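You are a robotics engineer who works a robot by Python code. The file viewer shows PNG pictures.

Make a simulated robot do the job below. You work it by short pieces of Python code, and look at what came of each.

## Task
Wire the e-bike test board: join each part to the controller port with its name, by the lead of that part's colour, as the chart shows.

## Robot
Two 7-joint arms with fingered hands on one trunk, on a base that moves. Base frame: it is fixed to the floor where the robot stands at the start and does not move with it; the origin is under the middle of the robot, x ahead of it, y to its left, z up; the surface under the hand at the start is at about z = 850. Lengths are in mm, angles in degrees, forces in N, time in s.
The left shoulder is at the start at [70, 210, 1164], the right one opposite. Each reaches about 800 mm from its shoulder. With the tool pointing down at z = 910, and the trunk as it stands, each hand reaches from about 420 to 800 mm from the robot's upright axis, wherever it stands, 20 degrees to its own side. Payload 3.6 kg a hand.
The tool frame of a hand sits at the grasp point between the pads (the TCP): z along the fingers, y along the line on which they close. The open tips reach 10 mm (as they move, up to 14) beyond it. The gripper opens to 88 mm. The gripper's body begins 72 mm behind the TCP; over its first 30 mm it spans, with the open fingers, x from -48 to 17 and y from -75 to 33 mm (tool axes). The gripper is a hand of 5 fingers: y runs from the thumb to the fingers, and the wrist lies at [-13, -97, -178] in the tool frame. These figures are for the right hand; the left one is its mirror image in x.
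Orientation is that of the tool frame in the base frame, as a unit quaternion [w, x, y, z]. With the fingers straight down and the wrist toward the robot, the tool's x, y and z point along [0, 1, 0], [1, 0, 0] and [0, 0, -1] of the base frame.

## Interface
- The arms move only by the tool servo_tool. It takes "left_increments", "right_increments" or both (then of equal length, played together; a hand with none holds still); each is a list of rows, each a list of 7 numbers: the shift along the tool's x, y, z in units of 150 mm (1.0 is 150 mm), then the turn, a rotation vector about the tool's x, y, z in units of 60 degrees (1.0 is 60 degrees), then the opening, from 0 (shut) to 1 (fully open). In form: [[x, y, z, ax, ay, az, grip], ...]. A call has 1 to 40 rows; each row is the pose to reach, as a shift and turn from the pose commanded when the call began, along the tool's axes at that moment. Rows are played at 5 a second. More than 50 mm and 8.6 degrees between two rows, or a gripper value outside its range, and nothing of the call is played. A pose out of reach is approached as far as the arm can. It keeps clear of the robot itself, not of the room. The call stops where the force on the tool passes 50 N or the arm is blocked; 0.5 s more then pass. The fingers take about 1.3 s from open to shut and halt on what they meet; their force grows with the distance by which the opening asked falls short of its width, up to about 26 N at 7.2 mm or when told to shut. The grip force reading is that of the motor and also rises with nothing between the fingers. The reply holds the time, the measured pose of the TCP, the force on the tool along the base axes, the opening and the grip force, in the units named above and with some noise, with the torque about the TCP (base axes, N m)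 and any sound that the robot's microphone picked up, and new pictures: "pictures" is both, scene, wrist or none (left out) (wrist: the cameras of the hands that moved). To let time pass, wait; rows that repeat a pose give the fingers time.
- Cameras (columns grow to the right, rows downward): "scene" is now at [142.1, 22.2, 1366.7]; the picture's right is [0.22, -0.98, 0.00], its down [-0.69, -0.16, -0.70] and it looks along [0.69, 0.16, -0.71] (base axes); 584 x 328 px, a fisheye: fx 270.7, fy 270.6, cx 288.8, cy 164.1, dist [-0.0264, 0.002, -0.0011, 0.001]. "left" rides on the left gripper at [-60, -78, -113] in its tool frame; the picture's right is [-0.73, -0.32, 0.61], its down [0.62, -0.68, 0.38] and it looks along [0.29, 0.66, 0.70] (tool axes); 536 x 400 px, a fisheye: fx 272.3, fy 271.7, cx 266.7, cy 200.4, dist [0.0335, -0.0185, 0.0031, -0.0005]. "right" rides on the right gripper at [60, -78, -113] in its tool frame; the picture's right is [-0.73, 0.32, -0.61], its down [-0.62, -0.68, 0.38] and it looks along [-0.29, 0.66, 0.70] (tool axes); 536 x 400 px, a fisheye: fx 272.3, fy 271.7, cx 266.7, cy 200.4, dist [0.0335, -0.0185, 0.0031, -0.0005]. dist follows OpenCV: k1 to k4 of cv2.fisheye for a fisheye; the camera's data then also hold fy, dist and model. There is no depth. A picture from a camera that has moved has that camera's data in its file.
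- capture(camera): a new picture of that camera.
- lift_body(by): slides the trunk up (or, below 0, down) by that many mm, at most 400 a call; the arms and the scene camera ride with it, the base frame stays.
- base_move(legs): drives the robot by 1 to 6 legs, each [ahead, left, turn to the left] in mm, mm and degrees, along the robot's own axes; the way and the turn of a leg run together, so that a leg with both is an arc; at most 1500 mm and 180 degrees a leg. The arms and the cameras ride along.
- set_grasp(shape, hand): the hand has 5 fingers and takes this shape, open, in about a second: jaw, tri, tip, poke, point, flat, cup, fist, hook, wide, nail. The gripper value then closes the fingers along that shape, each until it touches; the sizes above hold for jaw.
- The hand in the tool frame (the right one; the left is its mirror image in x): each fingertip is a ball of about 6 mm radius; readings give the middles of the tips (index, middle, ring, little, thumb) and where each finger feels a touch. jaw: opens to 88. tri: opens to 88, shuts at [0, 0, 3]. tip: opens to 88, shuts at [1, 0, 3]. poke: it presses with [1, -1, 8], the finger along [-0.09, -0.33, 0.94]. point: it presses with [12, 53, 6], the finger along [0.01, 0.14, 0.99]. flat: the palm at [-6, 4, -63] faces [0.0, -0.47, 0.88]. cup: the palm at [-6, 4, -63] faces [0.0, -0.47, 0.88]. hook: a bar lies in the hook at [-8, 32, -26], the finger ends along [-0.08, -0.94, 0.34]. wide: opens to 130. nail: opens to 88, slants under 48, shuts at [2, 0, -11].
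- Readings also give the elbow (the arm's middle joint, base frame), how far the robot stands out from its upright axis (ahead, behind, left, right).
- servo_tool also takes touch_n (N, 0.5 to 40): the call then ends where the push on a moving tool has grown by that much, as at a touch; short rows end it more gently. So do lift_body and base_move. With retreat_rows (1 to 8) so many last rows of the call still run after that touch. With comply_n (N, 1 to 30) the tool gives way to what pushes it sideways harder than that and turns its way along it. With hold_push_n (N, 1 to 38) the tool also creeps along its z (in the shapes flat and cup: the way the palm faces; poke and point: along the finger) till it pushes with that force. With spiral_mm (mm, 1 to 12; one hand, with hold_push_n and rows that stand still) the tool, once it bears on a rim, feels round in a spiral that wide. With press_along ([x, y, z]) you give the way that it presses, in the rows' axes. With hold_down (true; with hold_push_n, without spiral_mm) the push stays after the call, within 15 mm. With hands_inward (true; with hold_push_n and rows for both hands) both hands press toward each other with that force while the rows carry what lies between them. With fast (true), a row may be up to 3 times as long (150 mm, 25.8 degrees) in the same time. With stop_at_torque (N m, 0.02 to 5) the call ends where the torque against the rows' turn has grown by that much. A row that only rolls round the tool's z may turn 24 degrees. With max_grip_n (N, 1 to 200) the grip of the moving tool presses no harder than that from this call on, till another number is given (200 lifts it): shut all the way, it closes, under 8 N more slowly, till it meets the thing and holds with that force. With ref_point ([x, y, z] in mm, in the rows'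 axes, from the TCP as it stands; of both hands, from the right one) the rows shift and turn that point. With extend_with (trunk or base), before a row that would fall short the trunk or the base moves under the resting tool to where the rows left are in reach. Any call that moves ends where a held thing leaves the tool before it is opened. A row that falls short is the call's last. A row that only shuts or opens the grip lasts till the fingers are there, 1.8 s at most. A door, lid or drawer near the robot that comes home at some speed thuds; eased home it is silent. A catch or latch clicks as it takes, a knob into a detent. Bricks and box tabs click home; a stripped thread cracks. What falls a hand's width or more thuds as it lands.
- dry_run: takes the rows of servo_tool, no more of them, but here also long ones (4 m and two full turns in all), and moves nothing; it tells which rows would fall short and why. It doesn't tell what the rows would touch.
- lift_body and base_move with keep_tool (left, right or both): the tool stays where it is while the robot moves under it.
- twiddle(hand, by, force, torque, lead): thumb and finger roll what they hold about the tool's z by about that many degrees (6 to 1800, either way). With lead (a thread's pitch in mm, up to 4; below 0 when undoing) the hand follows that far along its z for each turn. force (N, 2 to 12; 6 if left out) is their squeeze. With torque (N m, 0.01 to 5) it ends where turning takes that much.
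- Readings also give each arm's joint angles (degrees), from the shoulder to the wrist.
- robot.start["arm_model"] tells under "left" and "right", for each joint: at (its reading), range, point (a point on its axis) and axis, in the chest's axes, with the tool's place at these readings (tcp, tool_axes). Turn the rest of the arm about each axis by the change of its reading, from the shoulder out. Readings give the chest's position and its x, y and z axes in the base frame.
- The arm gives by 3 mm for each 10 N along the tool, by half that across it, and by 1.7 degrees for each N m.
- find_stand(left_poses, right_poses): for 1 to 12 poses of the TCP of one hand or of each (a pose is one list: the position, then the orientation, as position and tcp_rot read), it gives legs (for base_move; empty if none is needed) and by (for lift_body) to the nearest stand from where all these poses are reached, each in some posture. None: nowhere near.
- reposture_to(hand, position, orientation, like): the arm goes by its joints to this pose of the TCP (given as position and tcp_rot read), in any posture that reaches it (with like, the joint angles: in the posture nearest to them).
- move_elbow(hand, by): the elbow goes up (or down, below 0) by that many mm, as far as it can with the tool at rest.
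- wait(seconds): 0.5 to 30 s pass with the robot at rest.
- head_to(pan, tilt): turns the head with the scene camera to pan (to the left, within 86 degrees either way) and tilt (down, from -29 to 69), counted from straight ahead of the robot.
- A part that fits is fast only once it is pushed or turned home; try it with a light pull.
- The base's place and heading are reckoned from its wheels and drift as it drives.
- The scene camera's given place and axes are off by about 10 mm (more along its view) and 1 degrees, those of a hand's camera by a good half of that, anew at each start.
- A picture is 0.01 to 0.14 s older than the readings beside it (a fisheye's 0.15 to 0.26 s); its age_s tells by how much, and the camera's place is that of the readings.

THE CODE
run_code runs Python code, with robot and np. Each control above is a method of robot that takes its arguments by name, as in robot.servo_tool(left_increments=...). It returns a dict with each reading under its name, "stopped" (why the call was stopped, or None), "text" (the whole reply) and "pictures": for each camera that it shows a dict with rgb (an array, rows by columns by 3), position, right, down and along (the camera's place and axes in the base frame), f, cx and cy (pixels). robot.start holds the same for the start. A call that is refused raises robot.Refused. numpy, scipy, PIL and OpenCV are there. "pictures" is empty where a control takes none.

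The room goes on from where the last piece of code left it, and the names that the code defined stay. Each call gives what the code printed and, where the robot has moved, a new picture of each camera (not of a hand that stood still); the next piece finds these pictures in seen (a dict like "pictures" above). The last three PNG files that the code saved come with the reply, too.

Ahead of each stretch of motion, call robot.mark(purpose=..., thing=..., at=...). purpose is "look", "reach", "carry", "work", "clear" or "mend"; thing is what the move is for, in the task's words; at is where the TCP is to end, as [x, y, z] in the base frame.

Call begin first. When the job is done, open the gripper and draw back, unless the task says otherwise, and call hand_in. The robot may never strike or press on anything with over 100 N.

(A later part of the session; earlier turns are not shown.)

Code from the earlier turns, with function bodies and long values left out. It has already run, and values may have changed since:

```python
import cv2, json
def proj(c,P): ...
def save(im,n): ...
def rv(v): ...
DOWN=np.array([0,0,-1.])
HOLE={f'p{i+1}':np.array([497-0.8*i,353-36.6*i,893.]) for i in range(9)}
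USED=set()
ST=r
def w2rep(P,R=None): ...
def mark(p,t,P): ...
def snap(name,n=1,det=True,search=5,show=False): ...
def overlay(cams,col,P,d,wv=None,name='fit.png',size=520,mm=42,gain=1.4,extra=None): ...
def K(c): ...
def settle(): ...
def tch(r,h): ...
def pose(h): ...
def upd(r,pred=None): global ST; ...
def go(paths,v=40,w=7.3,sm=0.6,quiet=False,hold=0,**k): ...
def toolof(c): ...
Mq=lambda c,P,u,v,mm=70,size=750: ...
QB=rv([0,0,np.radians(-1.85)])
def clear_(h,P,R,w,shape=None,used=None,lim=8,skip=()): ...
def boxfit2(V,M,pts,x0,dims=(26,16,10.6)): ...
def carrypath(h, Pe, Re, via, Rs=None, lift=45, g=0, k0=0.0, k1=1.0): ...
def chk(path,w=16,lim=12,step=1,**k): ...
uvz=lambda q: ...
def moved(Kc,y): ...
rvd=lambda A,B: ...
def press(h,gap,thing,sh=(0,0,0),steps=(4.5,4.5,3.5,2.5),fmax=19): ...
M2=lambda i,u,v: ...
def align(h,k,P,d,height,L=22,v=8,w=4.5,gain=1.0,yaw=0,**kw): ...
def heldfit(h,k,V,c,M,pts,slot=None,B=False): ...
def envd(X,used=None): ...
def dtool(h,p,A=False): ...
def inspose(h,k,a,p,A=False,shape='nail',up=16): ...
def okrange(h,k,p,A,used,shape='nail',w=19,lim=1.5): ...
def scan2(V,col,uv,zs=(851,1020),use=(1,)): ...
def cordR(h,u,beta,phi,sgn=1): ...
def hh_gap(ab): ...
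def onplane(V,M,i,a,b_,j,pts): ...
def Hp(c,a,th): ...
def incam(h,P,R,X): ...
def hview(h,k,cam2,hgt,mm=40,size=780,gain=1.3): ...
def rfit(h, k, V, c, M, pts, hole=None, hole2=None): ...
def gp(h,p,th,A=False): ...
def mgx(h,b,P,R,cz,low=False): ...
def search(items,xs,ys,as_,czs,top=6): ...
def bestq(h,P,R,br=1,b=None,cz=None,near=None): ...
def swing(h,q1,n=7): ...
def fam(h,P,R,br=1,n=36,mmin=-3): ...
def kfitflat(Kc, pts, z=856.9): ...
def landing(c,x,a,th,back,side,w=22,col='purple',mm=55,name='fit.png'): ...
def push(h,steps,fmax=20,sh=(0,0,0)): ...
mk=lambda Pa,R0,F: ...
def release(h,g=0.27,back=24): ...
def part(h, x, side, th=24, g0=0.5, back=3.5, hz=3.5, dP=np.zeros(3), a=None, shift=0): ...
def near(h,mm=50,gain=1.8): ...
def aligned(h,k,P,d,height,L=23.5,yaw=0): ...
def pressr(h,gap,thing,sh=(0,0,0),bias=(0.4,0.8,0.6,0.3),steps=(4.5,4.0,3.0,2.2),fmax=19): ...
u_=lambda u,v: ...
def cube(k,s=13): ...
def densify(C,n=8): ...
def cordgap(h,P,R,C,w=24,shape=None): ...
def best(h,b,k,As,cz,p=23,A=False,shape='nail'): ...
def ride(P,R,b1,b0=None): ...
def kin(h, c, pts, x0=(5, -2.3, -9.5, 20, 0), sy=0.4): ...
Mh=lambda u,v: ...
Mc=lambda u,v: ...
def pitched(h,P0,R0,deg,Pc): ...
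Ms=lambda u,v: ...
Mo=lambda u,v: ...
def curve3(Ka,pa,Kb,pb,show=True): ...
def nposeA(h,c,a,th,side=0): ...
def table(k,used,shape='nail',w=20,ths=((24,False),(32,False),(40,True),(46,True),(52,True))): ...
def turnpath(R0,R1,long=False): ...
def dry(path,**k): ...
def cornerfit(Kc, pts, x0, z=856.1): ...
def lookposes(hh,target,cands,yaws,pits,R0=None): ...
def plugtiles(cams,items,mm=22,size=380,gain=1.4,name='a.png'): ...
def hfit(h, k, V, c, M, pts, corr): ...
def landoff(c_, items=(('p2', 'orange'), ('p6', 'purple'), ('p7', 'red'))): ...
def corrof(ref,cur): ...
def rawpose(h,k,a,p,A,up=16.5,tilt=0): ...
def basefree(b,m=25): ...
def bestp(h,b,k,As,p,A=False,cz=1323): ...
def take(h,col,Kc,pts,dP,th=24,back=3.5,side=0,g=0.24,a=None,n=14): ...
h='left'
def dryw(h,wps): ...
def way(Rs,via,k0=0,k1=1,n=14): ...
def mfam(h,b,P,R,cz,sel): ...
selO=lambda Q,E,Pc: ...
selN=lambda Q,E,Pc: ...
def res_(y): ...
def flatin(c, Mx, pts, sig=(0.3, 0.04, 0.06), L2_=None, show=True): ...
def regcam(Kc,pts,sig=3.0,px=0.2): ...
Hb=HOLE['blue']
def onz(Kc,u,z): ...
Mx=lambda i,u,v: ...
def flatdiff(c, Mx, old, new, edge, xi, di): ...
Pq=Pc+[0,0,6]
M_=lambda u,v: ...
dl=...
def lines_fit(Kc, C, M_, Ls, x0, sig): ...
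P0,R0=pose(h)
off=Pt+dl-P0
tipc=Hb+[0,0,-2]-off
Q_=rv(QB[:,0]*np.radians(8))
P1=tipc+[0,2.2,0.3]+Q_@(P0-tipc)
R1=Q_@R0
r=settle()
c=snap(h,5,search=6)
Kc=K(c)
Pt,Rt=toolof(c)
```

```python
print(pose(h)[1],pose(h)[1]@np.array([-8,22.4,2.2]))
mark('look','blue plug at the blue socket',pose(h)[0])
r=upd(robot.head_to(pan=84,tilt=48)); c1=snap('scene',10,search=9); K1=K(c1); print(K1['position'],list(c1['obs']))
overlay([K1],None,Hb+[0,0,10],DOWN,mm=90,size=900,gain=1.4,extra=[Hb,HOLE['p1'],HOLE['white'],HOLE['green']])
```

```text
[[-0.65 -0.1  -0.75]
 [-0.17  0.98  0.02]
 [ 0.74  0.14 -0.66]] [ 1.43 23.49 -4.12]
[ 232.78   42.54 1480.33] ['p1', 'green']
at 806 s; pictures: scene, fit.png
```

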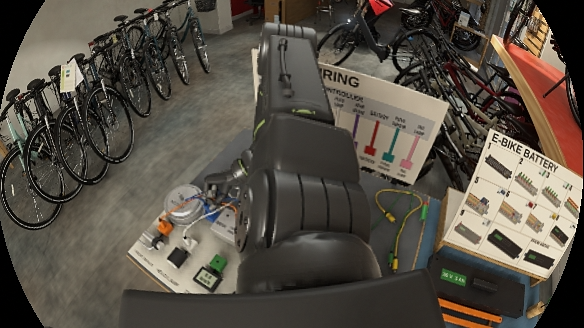

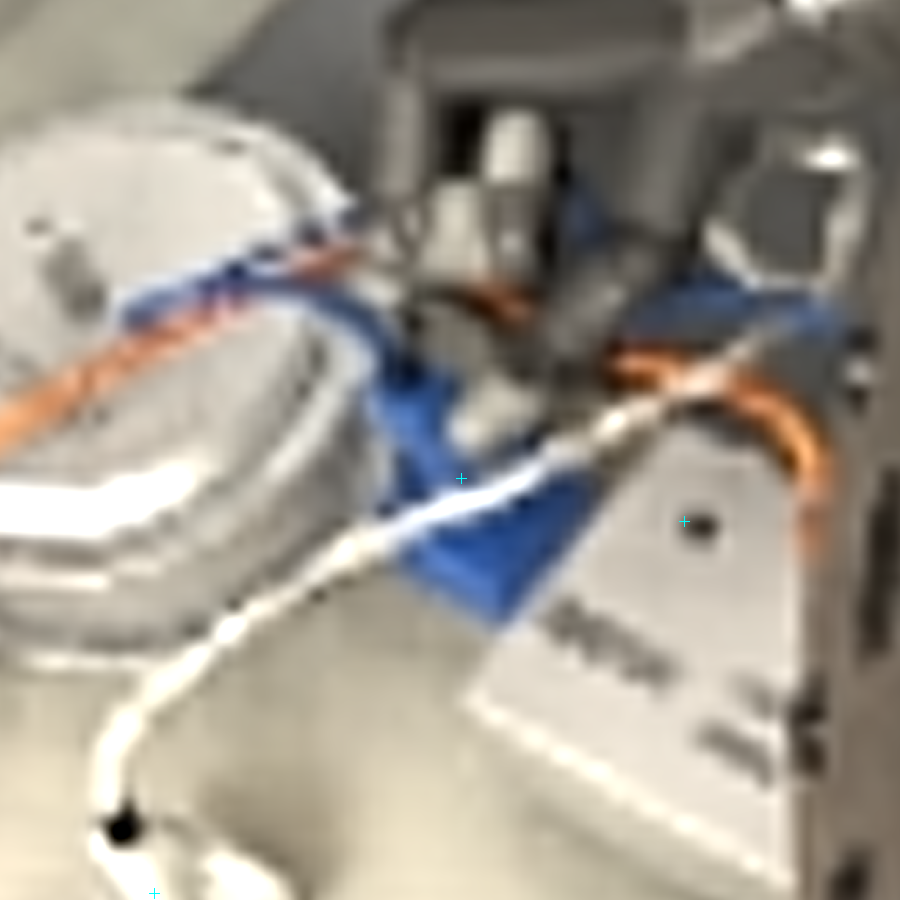

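```python
c=snap(h,10,search=6); Kc=K(c); Pt,Rt=toolof(c)
overlay([Kc],None,Hb+[0,0,0],DOWN,mm=22,size=1100,gain=2.0,name='a.png')
Pq=Hb.copy(); u=proj(Kc,Pq)[0]; hw=22*Kc['f']/np.linalg.norm(Pq-Kc['position']); k_=550/hw; Mz=np.array([[k_,0,550-k_*u[0]],[0,k_,550-k_*u[1]]])
im=cv2.warpAffine(np.asarray(c['rgb'],np.float32),Mz,(1100,1100),flags=cv2.INTER_LANCZOS4); im=np.clip(255*(np.clip(im,0,255)/200)**0.6,0,255).astype(np.uint8); save(im,'a.png'); print(k_)
```

```text
14.522045639835282
at 806 s; pictures: a.png
```

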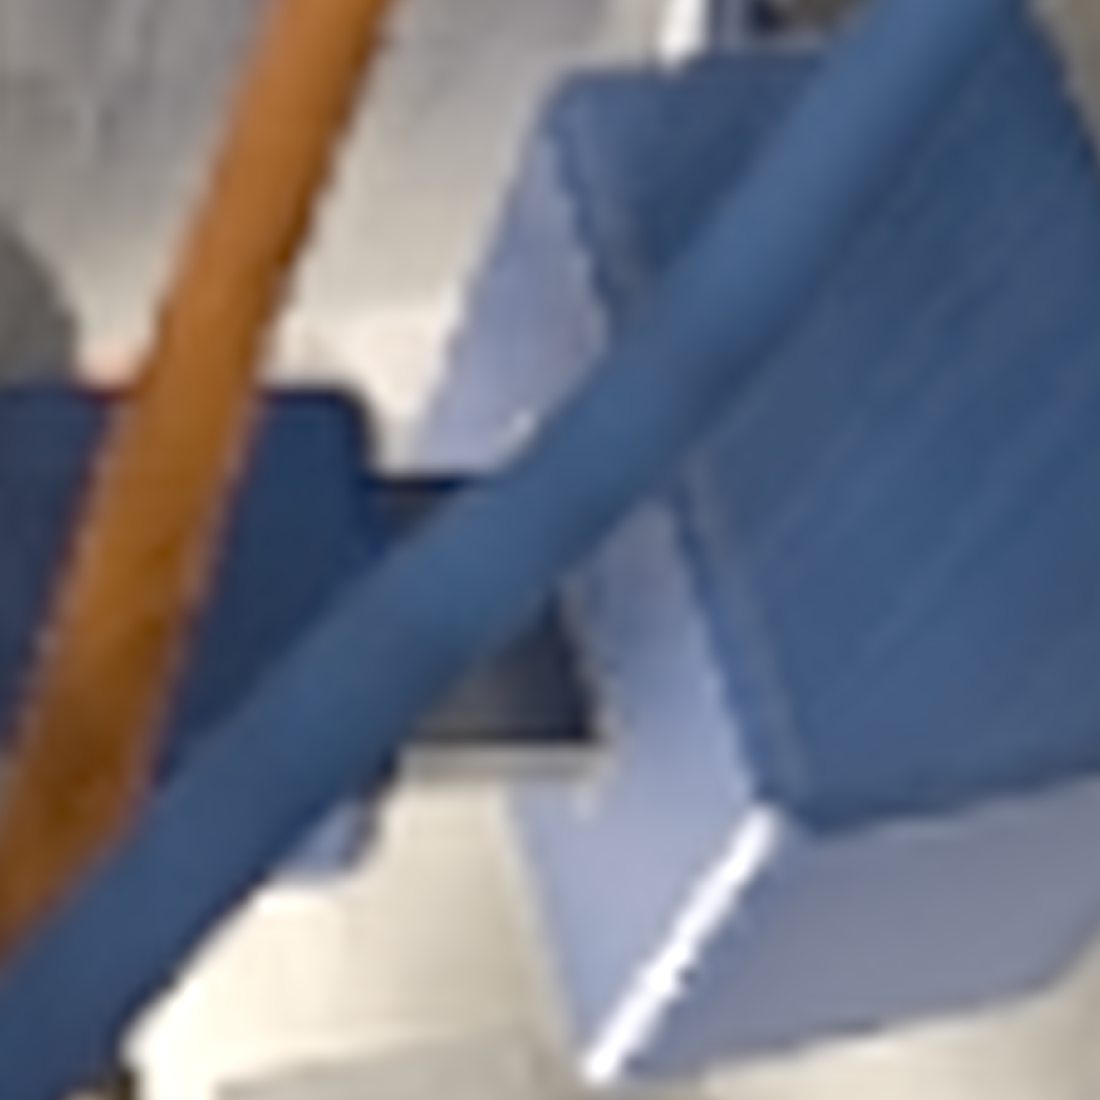

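```python
def gview(c,P,mm=22,size=1100,name='a.png',gam=0.6,ex=()):
    Kc=K(c); u=proj(Kc,P)[0]; hw=mm*Kc['f']/np.linalg.norm(P-Kc['position']); k_=size/2/hw; Mz=np.array([[k_,0,size/2-k_*u[0]],[0,k_,size/2-k_*u[1]]])
    im=cv2.warpAffine(np.asarray(c['rgb'],np.float32),Mz,(size,size),flags=cv2.INTER_LANCZOS4); im=np.ascontiguousarray(np.clip(255*(np.clip(im,0,255)/200)**gam,0,255).astype(np.uint8))
    for X in ex:
        q=proj(Kc,X)[0]*k_+Mz[:,2]; cv2.drawMarker(im,(int(round(q[0])),int(round(q[1]))),(0,255,255),cv2.MARKER_CROSS,10,1)
    save(im,name); return lambda u_,v_:Mq(Kc,P,u_,v_,mm,size)
P0,R0=pose(h); mark('mend','blue plug caught on the end of the slot',P0+[0,0,5])
r=go({h:[(P0+[0,0,5.0],R0,0)]},v=1.6,sm=0.3,hold=3,quiet=True); tch(r,h); print(r[h+'_force'],r.get(h+'_mean force'),r[h+'_moment'])
c=snap(h,8,search=6); M_=gview(c,Hb+[0,0,6],mm=28)
```

```text
w 5.7 gf 11.8 tips [-0.2, 12.4, 4.0] [7.1, -10.8, 1.3] touch [[0.7, 9.9, 3.4], None, None, None, [5.0, -7.9, 3.0]]
[0.4, 0.9, 1.6] [0.07, 0.05, 0.79] [-0.05, 0.05, 0.0]
at 808 s; pictures: scene, a.png
```

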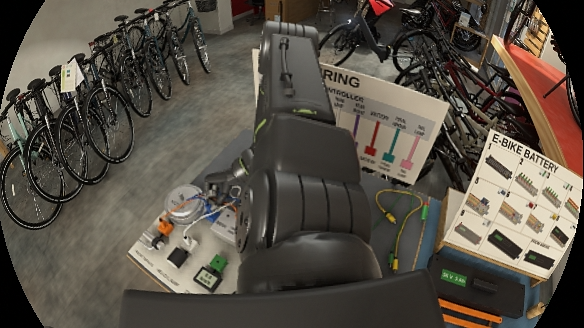

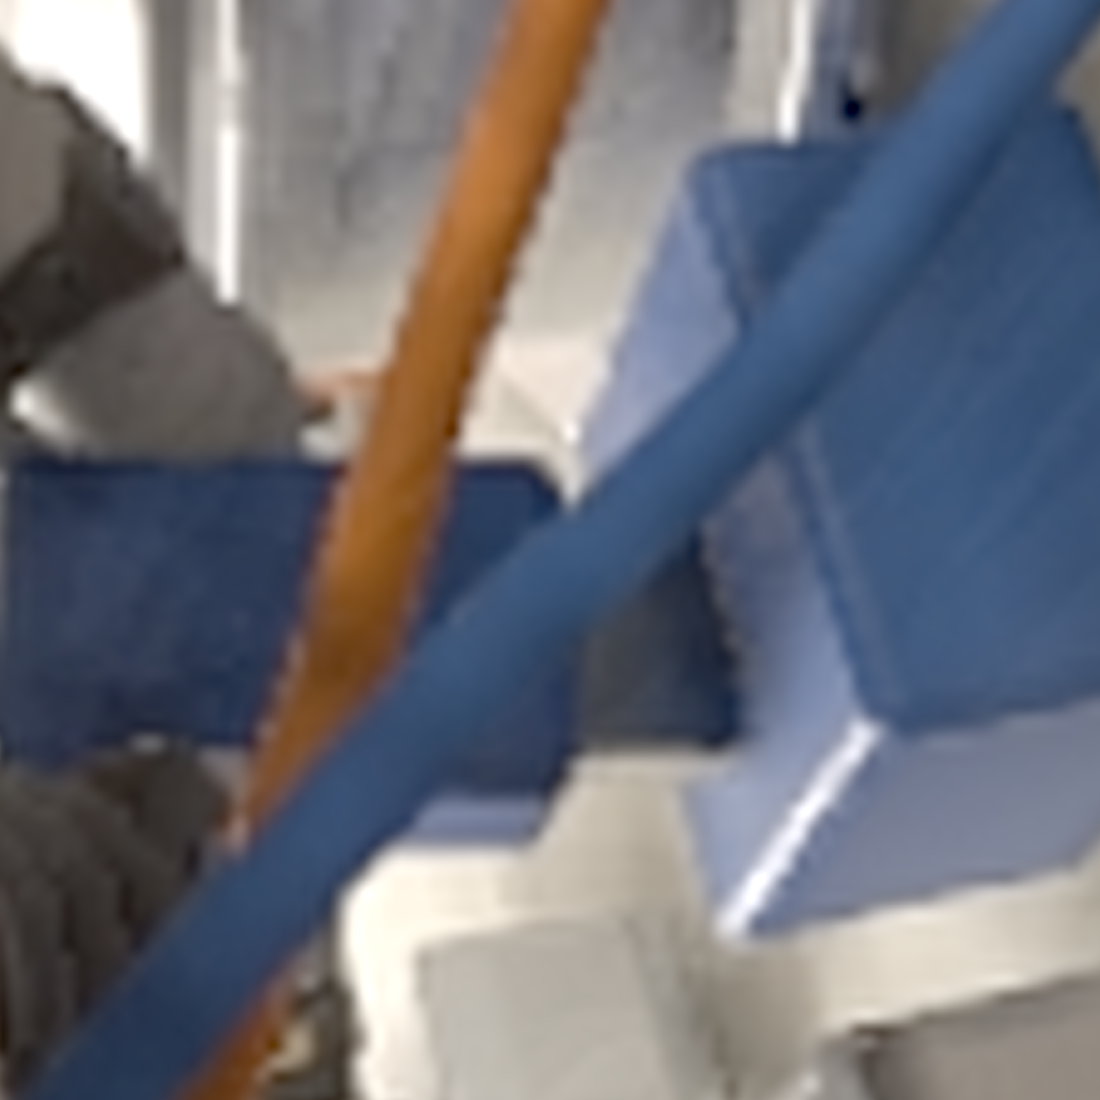

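```python
Kc=K(c); Pt,Rt=toolof(c)
dl=regcam(Kc,[(Hb+QB@[15,-15,-0.7],M_(897,730)),(Hb+QB@[15,15,-0.7],M_(693,158)),(Hb+QB@[-15,-15,-0.7],M_(724,940))],px=0.4); C=Kc['position']+dl
Ls=[((0,8,5.8),(1,0,0),[(20,456),(200,460),(500,458)]),((-14,0,5.8),(0,1,0),[(5,480),(3,740)]),((14,0,5.8),(0,1,0),[(556,485),(580,640),(574,750)]),
    ((0,-8,5.8),(1,0,0),[(440,797),(545,797)]),((0,-8,-5.8),(1,0,0),[(400,843),(530,842)]),((0,-6,2.25),(1,0,0),[(590,752),(735,745)]),((23.5,0,2.25),(0,1,0),[(700,550),(722,640),(742,730)])]
for x0 in (-2,0,2):
    y,A_=lines_fit(Kc,C,M_,Ls,np.array([x0,-2,0.5,0,0,0.]),np.array([0.3,3,3,15,6,6])); print('  low corner z %.2f'%min((y[:3]+A_@[0,i*6,j*2.25])[2] for i in (-1,1) for j in (-1,1)),'axis at pinch',y[:3]-26*A_[:,0])
print('pinch',Pt+dl+Rt@[3.4,0.8,2.7]-Hb)
rim=[Hb-dl+QB@[i*3.3,j*7.3,-0.5] for i in (-1,1) for j in (-1,1)]
M_=gview(c,Hb+[0,0,6],mm=28,ex=rim+[X-dl-[0,0,0.7] for X in cube('blue',15)])
```

```text
shift [-1.63  3.32  0.9 ] res [0.54 0.26 0.23]
tip [-2.08 -3.27  0.71] rot about x,y,z [-4.45 11.76 -9.55] dir [-0.21 -0.06 -0.98] res [-0.2  0.1 -0.7  2.8 -0.6 -0.2  0.5 -3.2  0.8  1.6  0.4  1.3 -1.6 -1.7 -1.4  0.4  1.8]
sd [0.29 0.19 0.2  0.59 0.93 1.12]
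  low corner z -0.32 axis at pinch [ 3.36 -1.72 26.09]
tip [-0.19 -3.87  1.45] rot about x,y,z [ -3.47  13.33 -10.36] dir [-0.23 -0.04 -0.97] res [ 0.1  0.5  0.   3.4 -0.4 -0.4  0.1 -3.8  0.2  1.1  0.2  1.3 -1.7 -1.5 -1.1  0.5  1.7]
sd [0.29 0.19 0.2  0.59 0.87 1.1 ]
  low corner z 0.42 axis at pinch [ 5.91 -2.86 26.7 ]
tip [ 1.72 -4.47  2.2 ] rot about x,y,z [ -2.5   14.9  -11.18] dir [-0.26 -0.02 -0.97] res [ 0.3  0.9  0.7  3.9 -0.3 -0.5 -0.3 -4.3 -0.5  0.5 -0.   1.3 -1.7 -1.3 -0.8  0.6  1.7]
sd [0.29 0.19 0.19 0.58 0.82 1.08]
  low corner z 1.18 axis at pinch [ 8.47 -4.   27.3 ]
pinch [ 1.01 -0.15 26.11]
at 808 s; pictures: a.png
```

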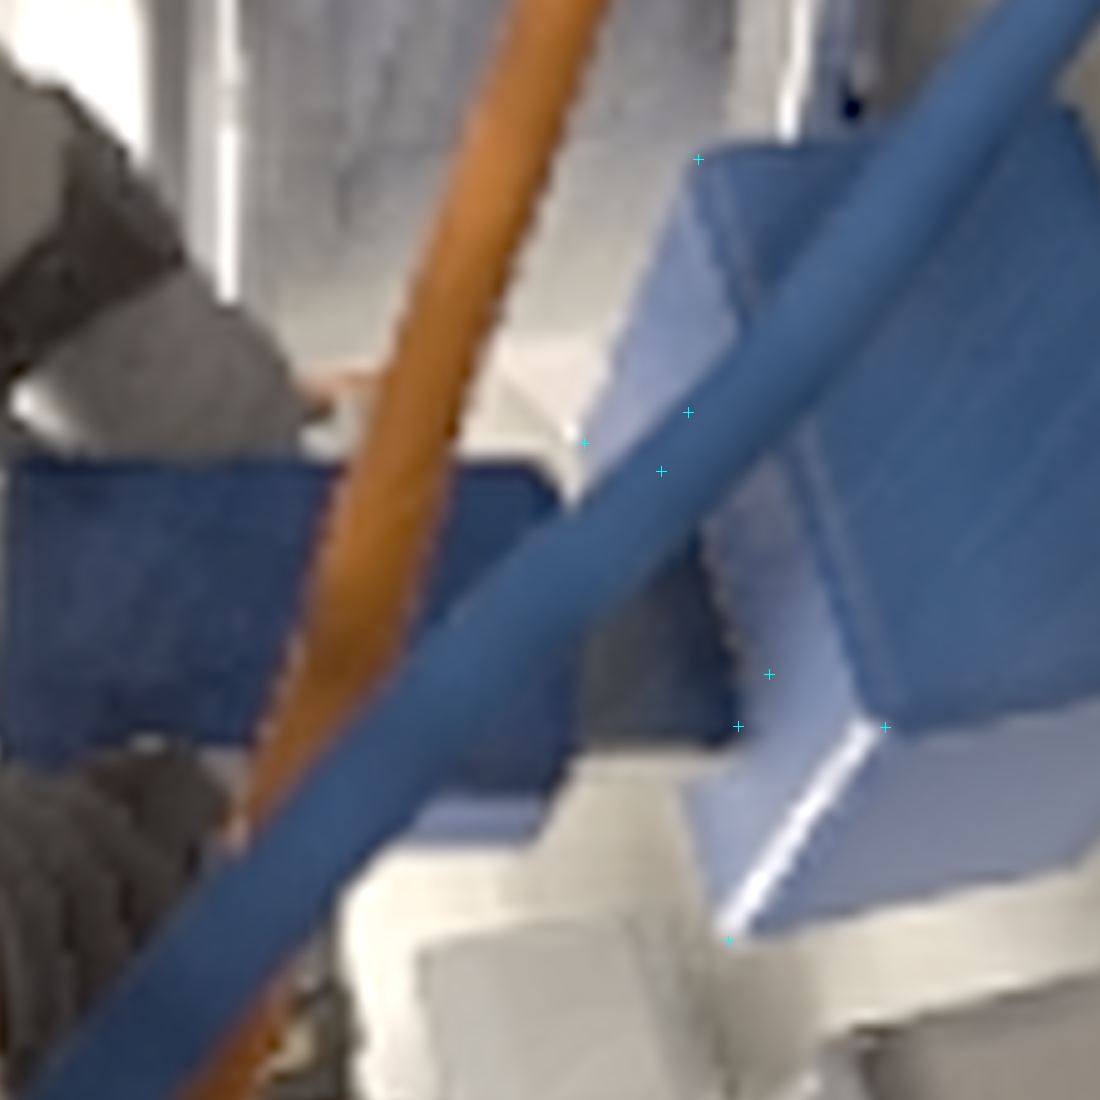

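```python
P0,R0=pose(h); off=Pt+dl-P0; tipc=Hb+[-2.2,-3.2,0.6]-off
Q_=rv([0,0,np.radians(5)])@rv(QB[:,0]*np.radians(2.5))@rv(-QB[:,1]*np.radians(2)); P1=tipc+[2.4,3.6,3.0]+Q_@(P0-tipc); R1=Q_@R0
print(P1-P0,clear_(h,P1+off+[0,0,-15],R1,11,'tip',USED,lim=12),dry({h:[(P1,R1,0),(P1+[0,0,-18],R1,0)]}))
r=go({h:[(P0+[0,0,2.8],R0,0),(P1,R1,0)]},v=2.0,w=2.0,sm=0.3,hold=3,quiet=True); tch(r,h); print(r[h+'_force'],r.get(h+'_mean force'),r[h+'_moment'])
c=snap(h,8,search=6); M_=gview(c,Hb+[0,0,6],mm=28)
```

```text
[1.33 3.11 3.35] [(2.3, 'Sblue', 'th1'), (4.0, 'motor', 'idx2'), (9.0, 'ctrl', 'th2')] (True, 'every row is in reach')
   w 5.7 gf 11.7 tips [-0.7, 12.5, 4.1] [3.9, -12.9, 3.1] touch [[0.3, 9.0, 3.7], None, None, None, [4.0, -7.4, 2.7]]
[-0.3, 0.1, -0.9] [0.06, 0.14, 0.1] [-0.02, 0.02, 0.0]
at 810 s; pictures: scene, left, a.png
```

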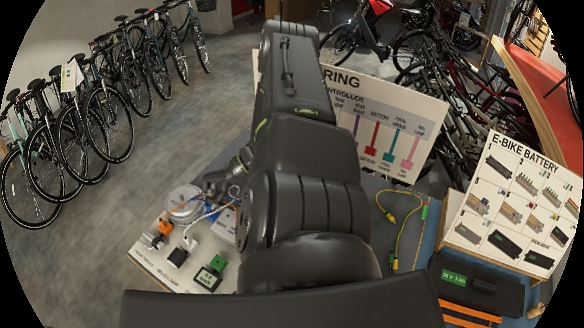

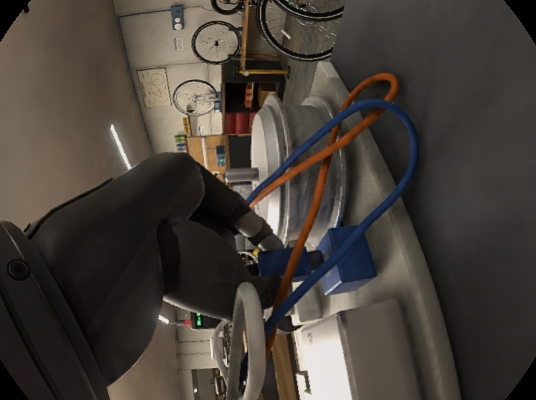

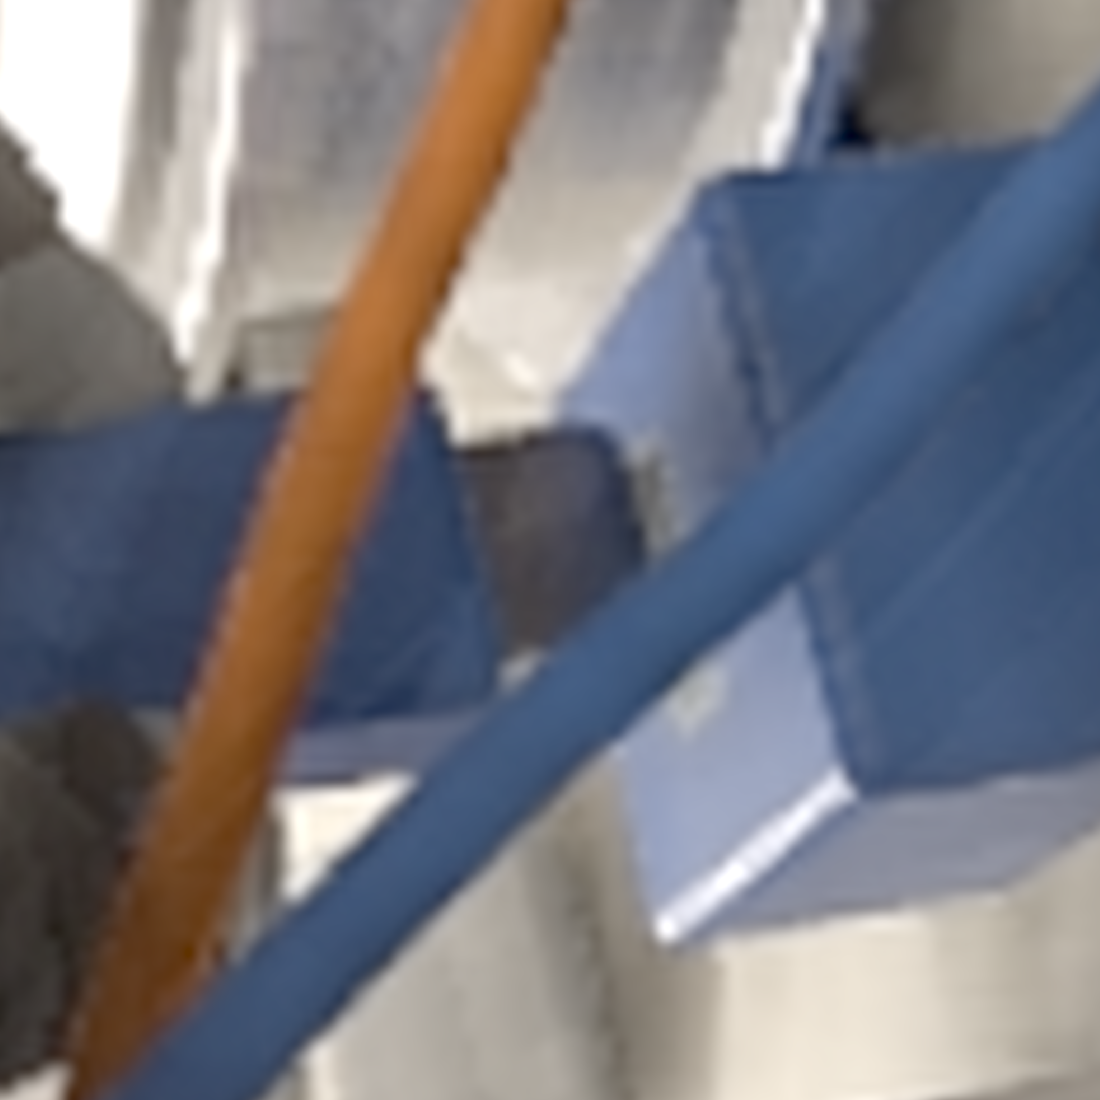

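```python
Kc=K(c); Pt,Rt=toolof(c)
dl=regcam(Kc,[(Hb+[0,0,-0.3],M_(676,582)),(Hb+QB@[15,-15,-0.7],M_(866,800)),(Hb+QB@[15,15,-0.7],M_(708,180)),(Hb+QB@[-15,-15,-0.7],M_(657,945))],px=0.4); C=Kc['position']+dl
Ls=[((0,8,5.8),(1,0,0),[(5,434),(200,403),(420,383)]),((14,0,5.8),(0,1,0),[(436,400),(470,540),(500,680)]),
    ((0,-8,5.8),(1,0,0),[(310,727),(485,706)]),((0,-8,-5.8),(1,0,0),[(285,784),(405,773)]),((0,-6,2.25),(1,0,0),[(520,657)]),((0,6,2.25),(1,0,0),[(470,445),(580,426)]),((23.5,0,2.25),(0,1,0),[(622,460),(648,560)])]
pin=Pt+dl+Rt@[1.6,-0.2,3.6]-Hb; print('pinch',pin,'C',C-Hb)
for x0 in (-3,-1,1,3):
    y,A_=lines_fit(Kc,C,M_,Ls,np.array([x0,1,2.5,0,0,0.]),np.array([0.2,3,3,15,6,6])); ax=y[:3]-26*A_[:,0]; print('   axis at pinch',ax,'off mid-plane %.1f'%((ax-pin)@A_[:,1]))
c1=snap('scene',12,search=9); K1=K(c1); d1=regcam(K1,[(HOLE[k_],u_) for k_,u_ in c1['obs'].items()],sig=10) if c1['obs'] else np.zeros(3)
overlay([K1],'blue',Hb-d1+[0,1.9,26],DOWN,wv=QB[:,1],mm=50,size=800,gain=1.3,extra=[X-d1 for X in cube('blue',15)])
```

```text
shift [-2.44  3.69 -1.02] res [0.28 0.55 0.17 0.24]
pinch [ 0.67  1.93 27.39] C [139.99 -47.8   54.07]
tip [-2.91  3.39  0.87] rot about x,y,z [ 0.56 -1.45 -0.52] dir [ 0.03  0.01 -1.  ] res [-0.3 -2.  -0.8 -0.9 -0.3 -0.4  1.2  2.   0.4  1.6 -2.2  0.4 -0.5  0.6  1. ]
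sd [0.2  0.18 0.22 0.77 1.66 1.17]
   axis at pinch [-3.57  3.14 26.86] off mid-plane 1.0
tip [-0.96  2.72  1.52] rot about x,y,z [ 0.65 -1.56 -0.6 ] dir [ 0.03  0.01 -1.  ] res [ 0.1 -1.6 -0.2 -0.6 -0.1 -0.2  0.8  1.6 -0.1  1.1 -2.4  0.7 -0.1  0.3  0.7]
sd [0.2  0.18 0.22 0.78 1.67 1.17]
   axis at pinch [-1.66  2.43 27.51] off mid-plane 0.4
tip [1.   2.05 2.18] rot about x,y,z [ 0.74 -1.64 -0.7 ] dir [ 0.03  0.01 -1.  ] res [ 0.4 -1.1  0.3 -0.4  0.1 -0.   0.3  1.2 -0.7  0.7 -2.7  1.1  0.4  0.   0.3]
sd [0.2  0.18 0.22 0.79 1.68 1.17]
   axis at pinch [ 0.25  1.72 28.17] off mid-plane -0.2
tip [2.95 1.38 2.84] rot about x,y,z [ 0.85 -1.7  -0.82] dir [ 0.03  0.01 -1.  ] res [ 0.8 -0.7  0.8 -0.2  0.3  0.1 -0.1  0.8 -1.2  0.2 -2.9  1.5  0.8 -0.3  0. ]
sd [0.2  0.18 0.23 0.79 1.69 1.17]
   axis at pinch [ 2.18  1.   28.82] off mid-plane -0.8
shift [-0.22  4.83 -0.26] res [0.14 0.13]
at 810 s; pictures: fit.png
```

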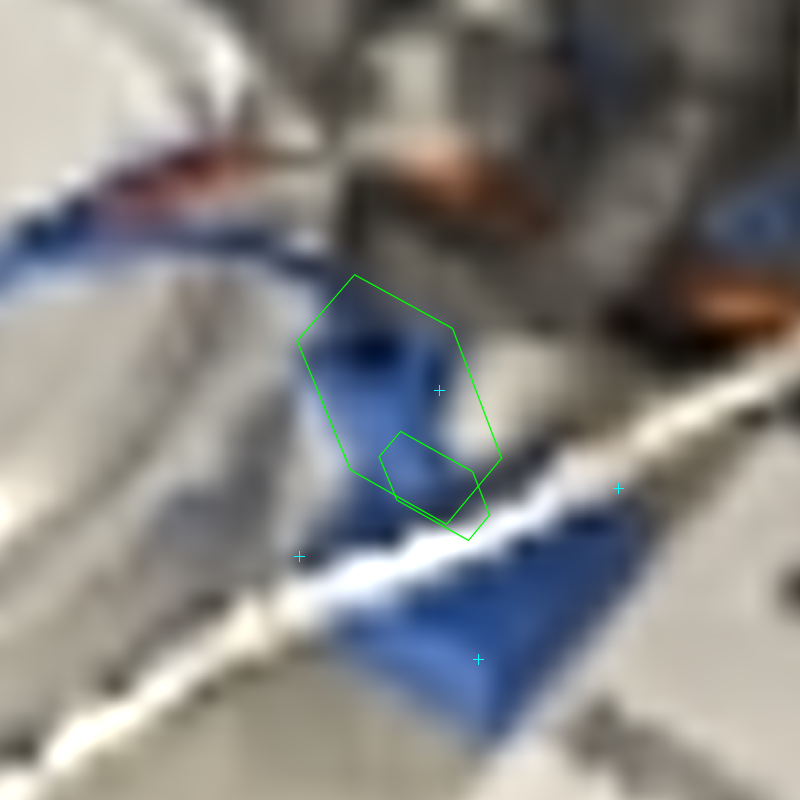

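```python
P0,R0=pose(h); mark('work','blue plug into the blue socket',P0+[0.3,-1.7,-12])
r=go({h:[(P0+[0.3,-1.7,-0.3],R0,0),(P0+[0.3,-1.7,-5.0],R0,0)]},v=1.2,sm=0.3,hold=3,quiet=True); tch(r,h); print(r[h+'_force'],r.get(h+'_mean force'),r[h+'_moment'])
c=snap(h,8,search=6); M_=gview(c,Hb+[0,0,6],mm=28)
```

```text
w 5.1 gf 26.3 tips [-0.7, 12.5, 4.1] [7.3, -10.2, 2.4] touch [[-0.4, 10.4, 3.9], None, None, None, [5.3, -6.9, 1.6]]
[-0.1, 2.4, 2.4] [-0.46, 1.29, 2.26] [0.06, 0.01, 0.02]
at 812 s; pictures: scene, left, a.png
```

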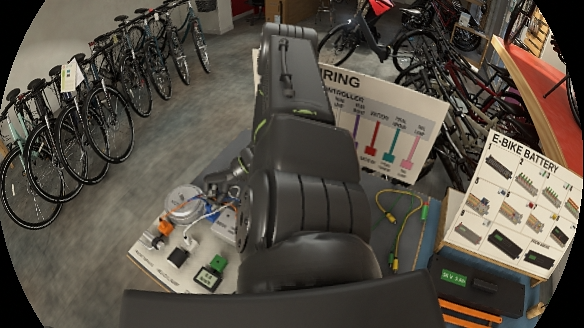

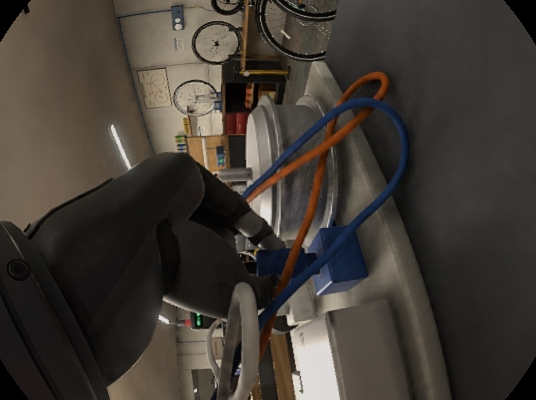

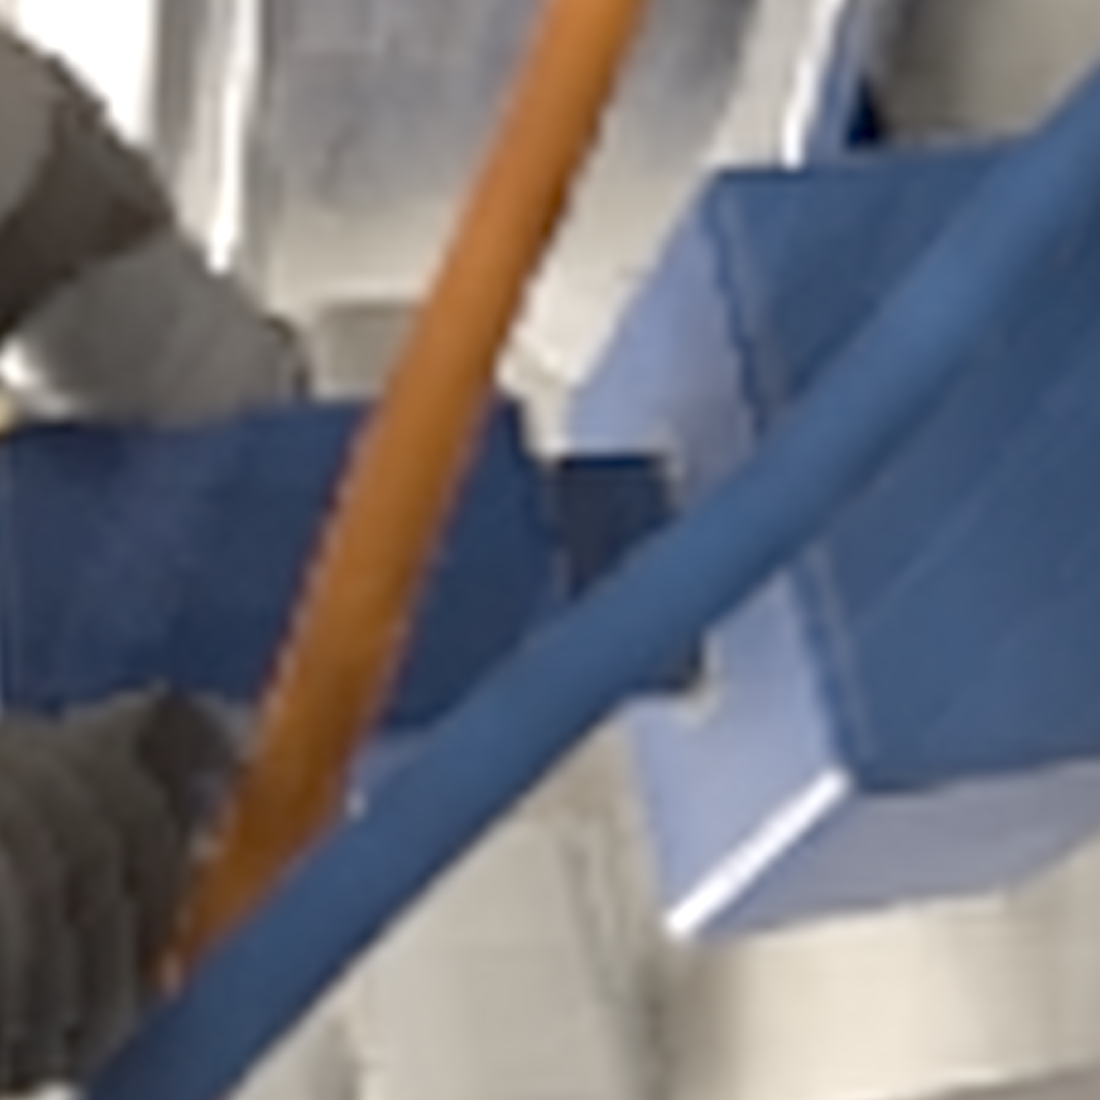

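```python
sn=push(h,(2.8,2.6),fmax=15,sh=(0,-0.6,0)); tch(ST,h); print(ST[h+'_moment'])
c=snap(h,6,search=6); M_=gview(c,Hb+[0,0,10],mm=32)
```

```text
push [496.8 400.  906.4] F [0.7 3.  4.5] w 5.2 thumb [7.8, -8.9, 0.5]  
  push [498.  399.8 904.3] F [0.7 5.5 6.6] w 5.3 thumb [8.1, -7.1, 0.1]  
   w 5.3 gf 26.7 tips [-0.7, 14.3, 3.5] [8.1, -7.1, 0.1] touch [[0.7, 11.7, 4.3], None, None, None, [7.4, -4.3, 0.5]]
[0.08, 0.03, -0.02]
at 814 s; pictures: scene, left, a.png
```

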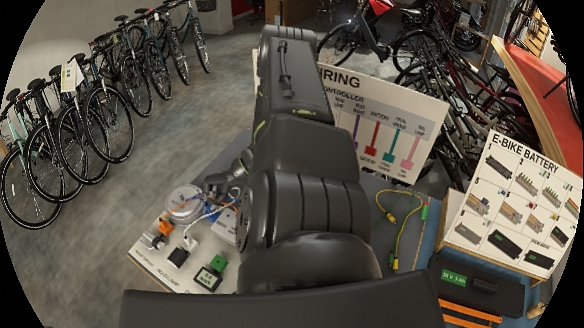

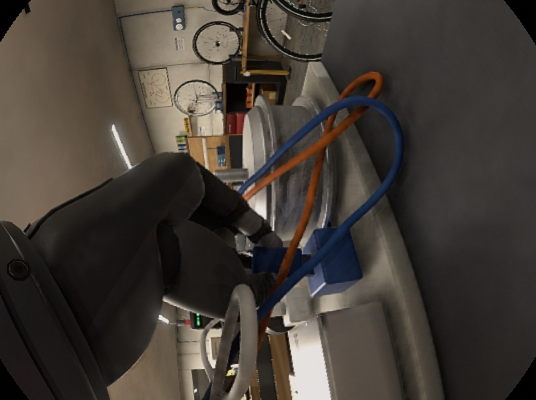

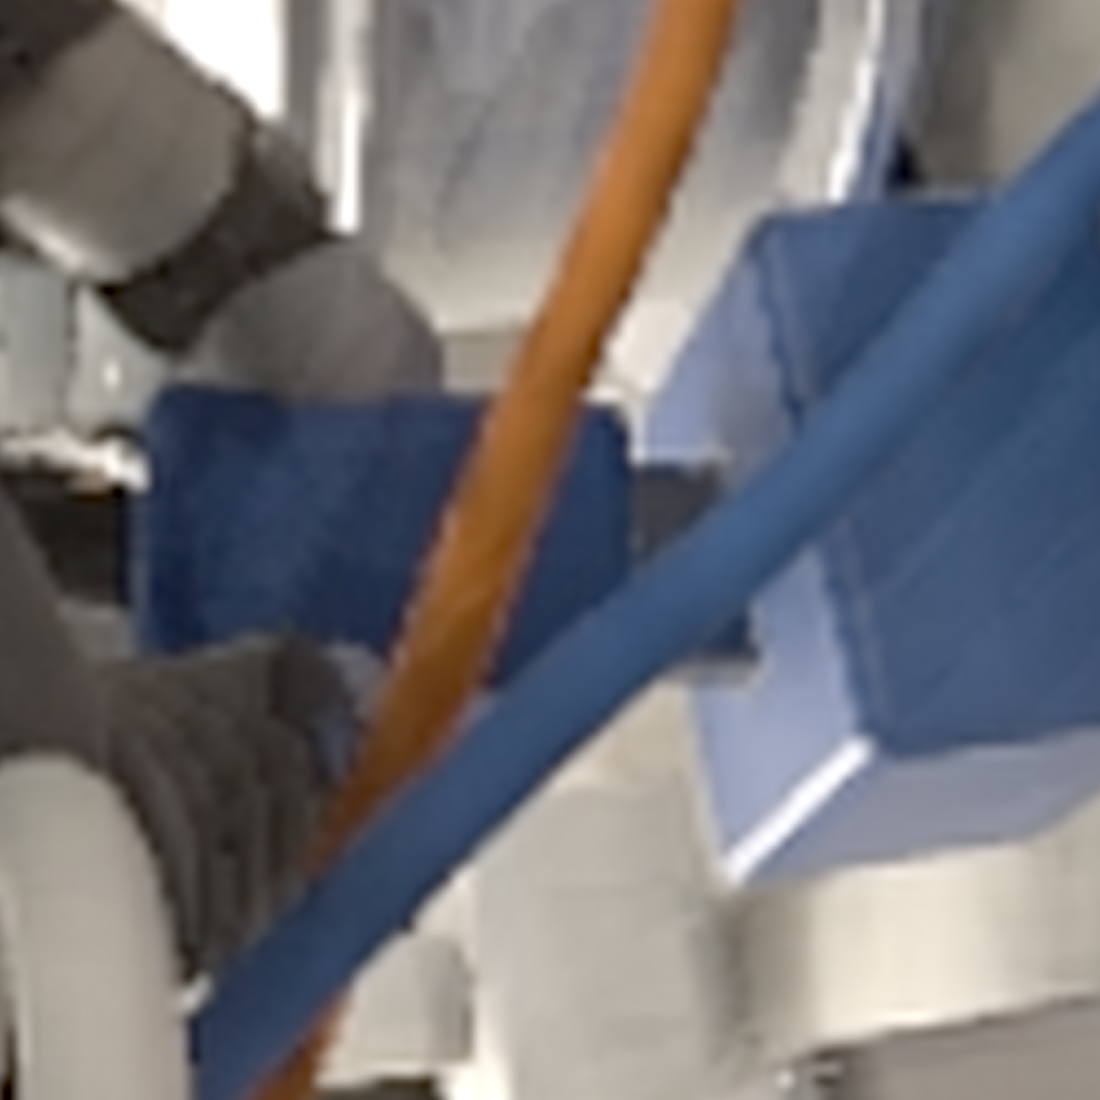

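```python
P0,R0=pose(h); Kc=K(c); Pt,Rt=toolof(c); tipc=Hb+[0,0,-2.5]-off
Q_=rv(QB[:,0]*np.radians(9.5)); P1=tipc+[0.2,2.0,0]+Q_@(P0-tipc); R1=Q_@R0
print(P1-P0,clear_(h,P1+off+[0,0,-7],R1,11,'tip',USED,lim=12),dry({h:[(P1,R1,0),(P1+[0,0,-12],R1,0)]}))
r=go({h:[(P1,R1,0)]},v=1.5,w=2.0,sm=0.3,hold=2,quiet=True); tch(r,h); print(r[h+'_force'],r[h+'_moment'],'snap' in r['text'])
c=snap(h,6,search=6); M_=gview(c,Hb+[0,0,10],mm=32)
```

```text
[ 0.09 -1.4  -0.22] [(-2.3, 'Sblue', 'th1'), (1.8, 'ctrl', 'th2'), (8.6, 'motor', 'idx2')] (True, 'every row is in reach')
   w 5.4 gf 26.5 tips [-0.7, 14.3, 3.5] [10.4, -5.8, 0.2] touch [[-0.5, 12.8, 4.0], None, None, None, [8.5, -3.9, 0.8]]
[0.4, 3.1, 4.9] [0.05, -0.01, -0.02] False
at 816 s; pictures: scene, left, a.png
```

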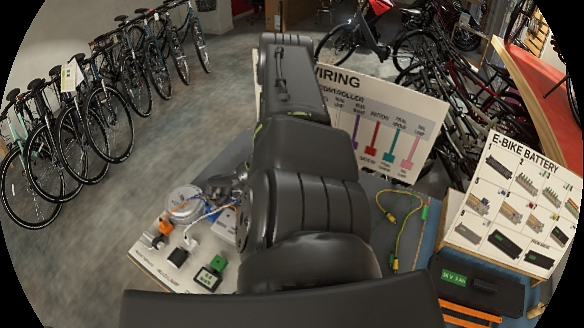

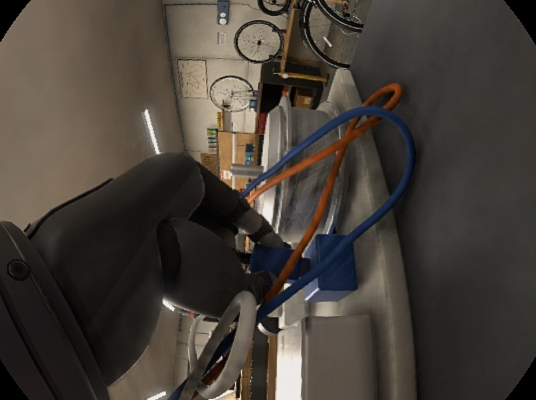

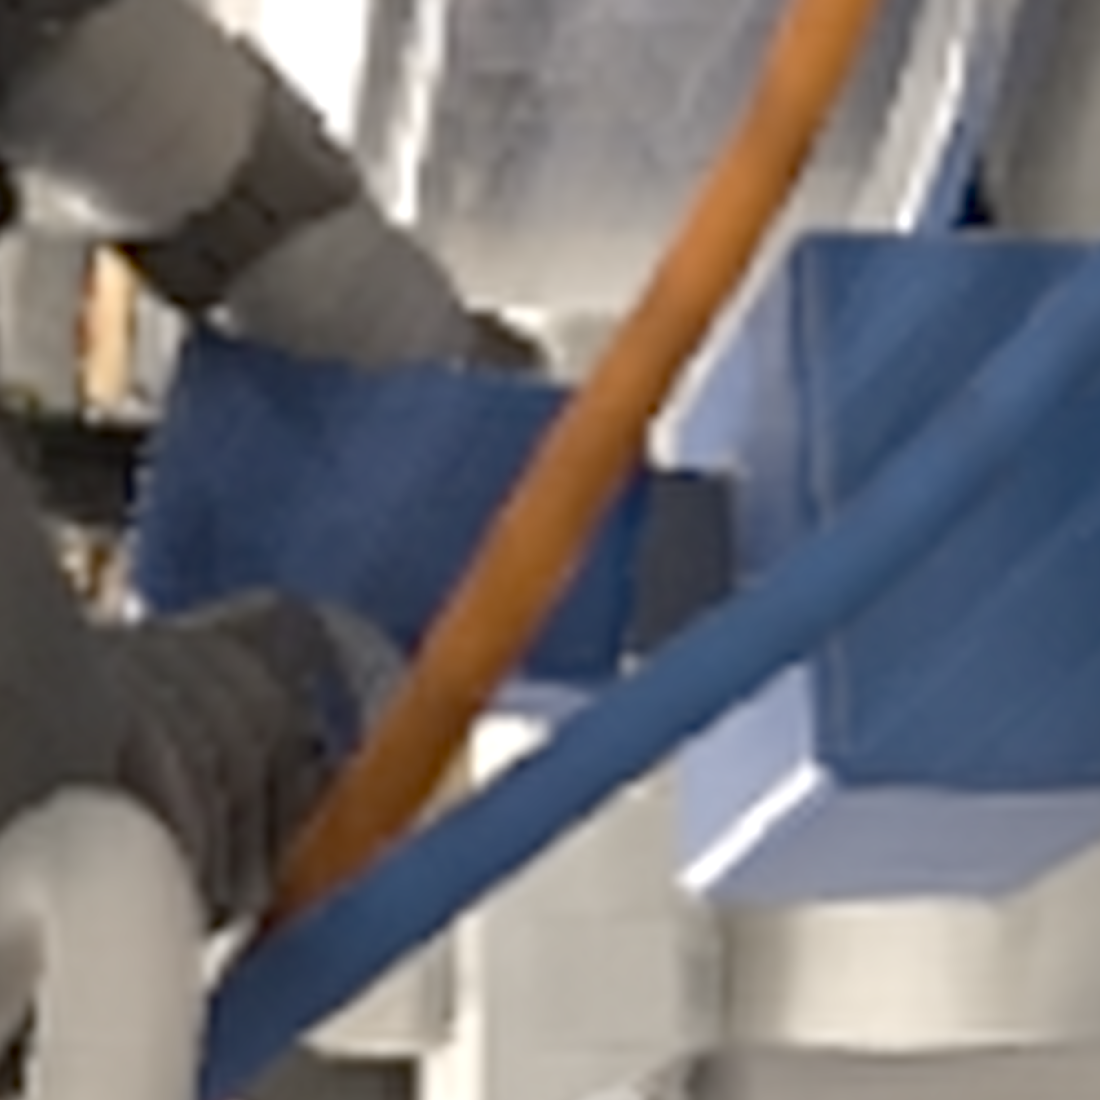

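```python
P0,R0=pose(h)
r=upd(robot.servo_tool(left_increments=[[0,0,0,0,0,0,0]]*4,max_grip_n=12),{h:w2rep(P0,R0)}); tch(r,h); print(r[h+'_force'],r.get(h+'_mean force'),r[h+'_moment'],'snap' in r['text'],r['stopped'])
c=snap(h,6,search=6); M_=gview(c,Hb+[0,0,10],mm=32)
```

```text
w 5.1 gf 12.6 tips [-2.4, 14.3, 4.7] [7.8, -7.7, 0.5] touch [[-1.8, 10.8, 4.3], None, None, None, [7.4, -3.6, 2.2]]
[0.0, 2.1, 6.8] [0.51, 2.68, 5.56] [0.01, 0.03, -0.01] False None
at 817 s; pictures: scene, a.png
```

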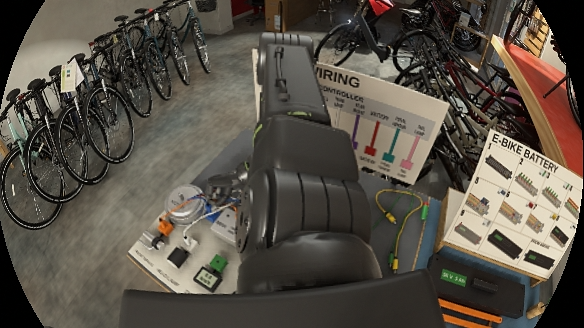

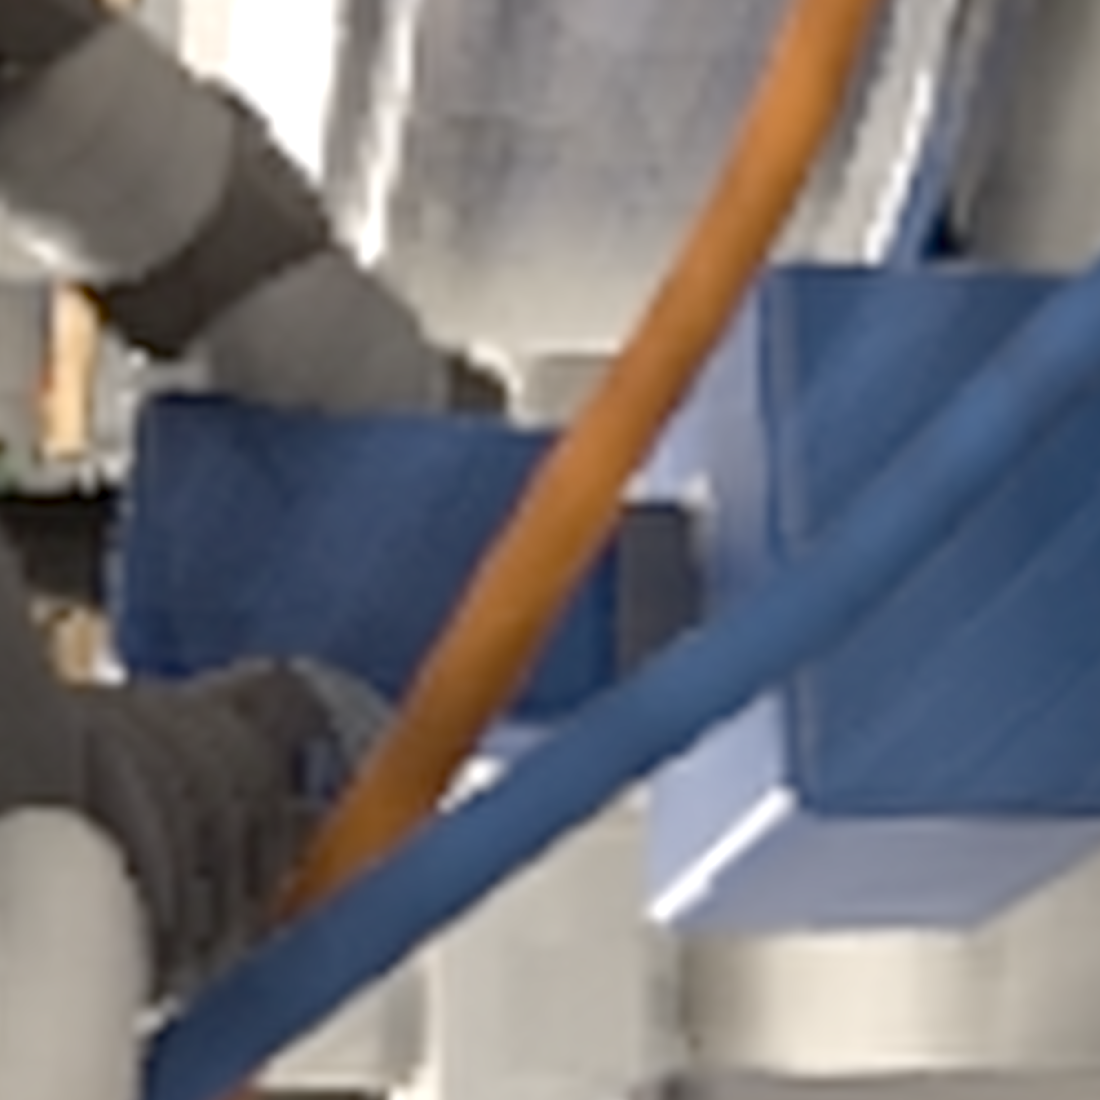

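```python
sn=push(h,(2.6,),fmax=15,sh=(0,-1.0,0)); tch(ST,h); print(ST[h+'_moment'])
c=snap(h,6,search=6); M_=gview(c,Hb+[0,0,10],mm=32)
```

```text
push [497.5 397.7 904.3] F [ 1.2  3.1 10.1] w 4.2 thumb [8.4, -8.2, 0.9]  
   w 4.2 gf 12.1 tips [0.4, 13.9, 4.8] [8.4, -8.2, 0.9] touch [[1.0, 11.3, 4.0], None, None, None, [6.8, -5.0, 2.1]]
[0.05, 0.03, -0.05]
at 818 s; pictures: scene, a.png
```

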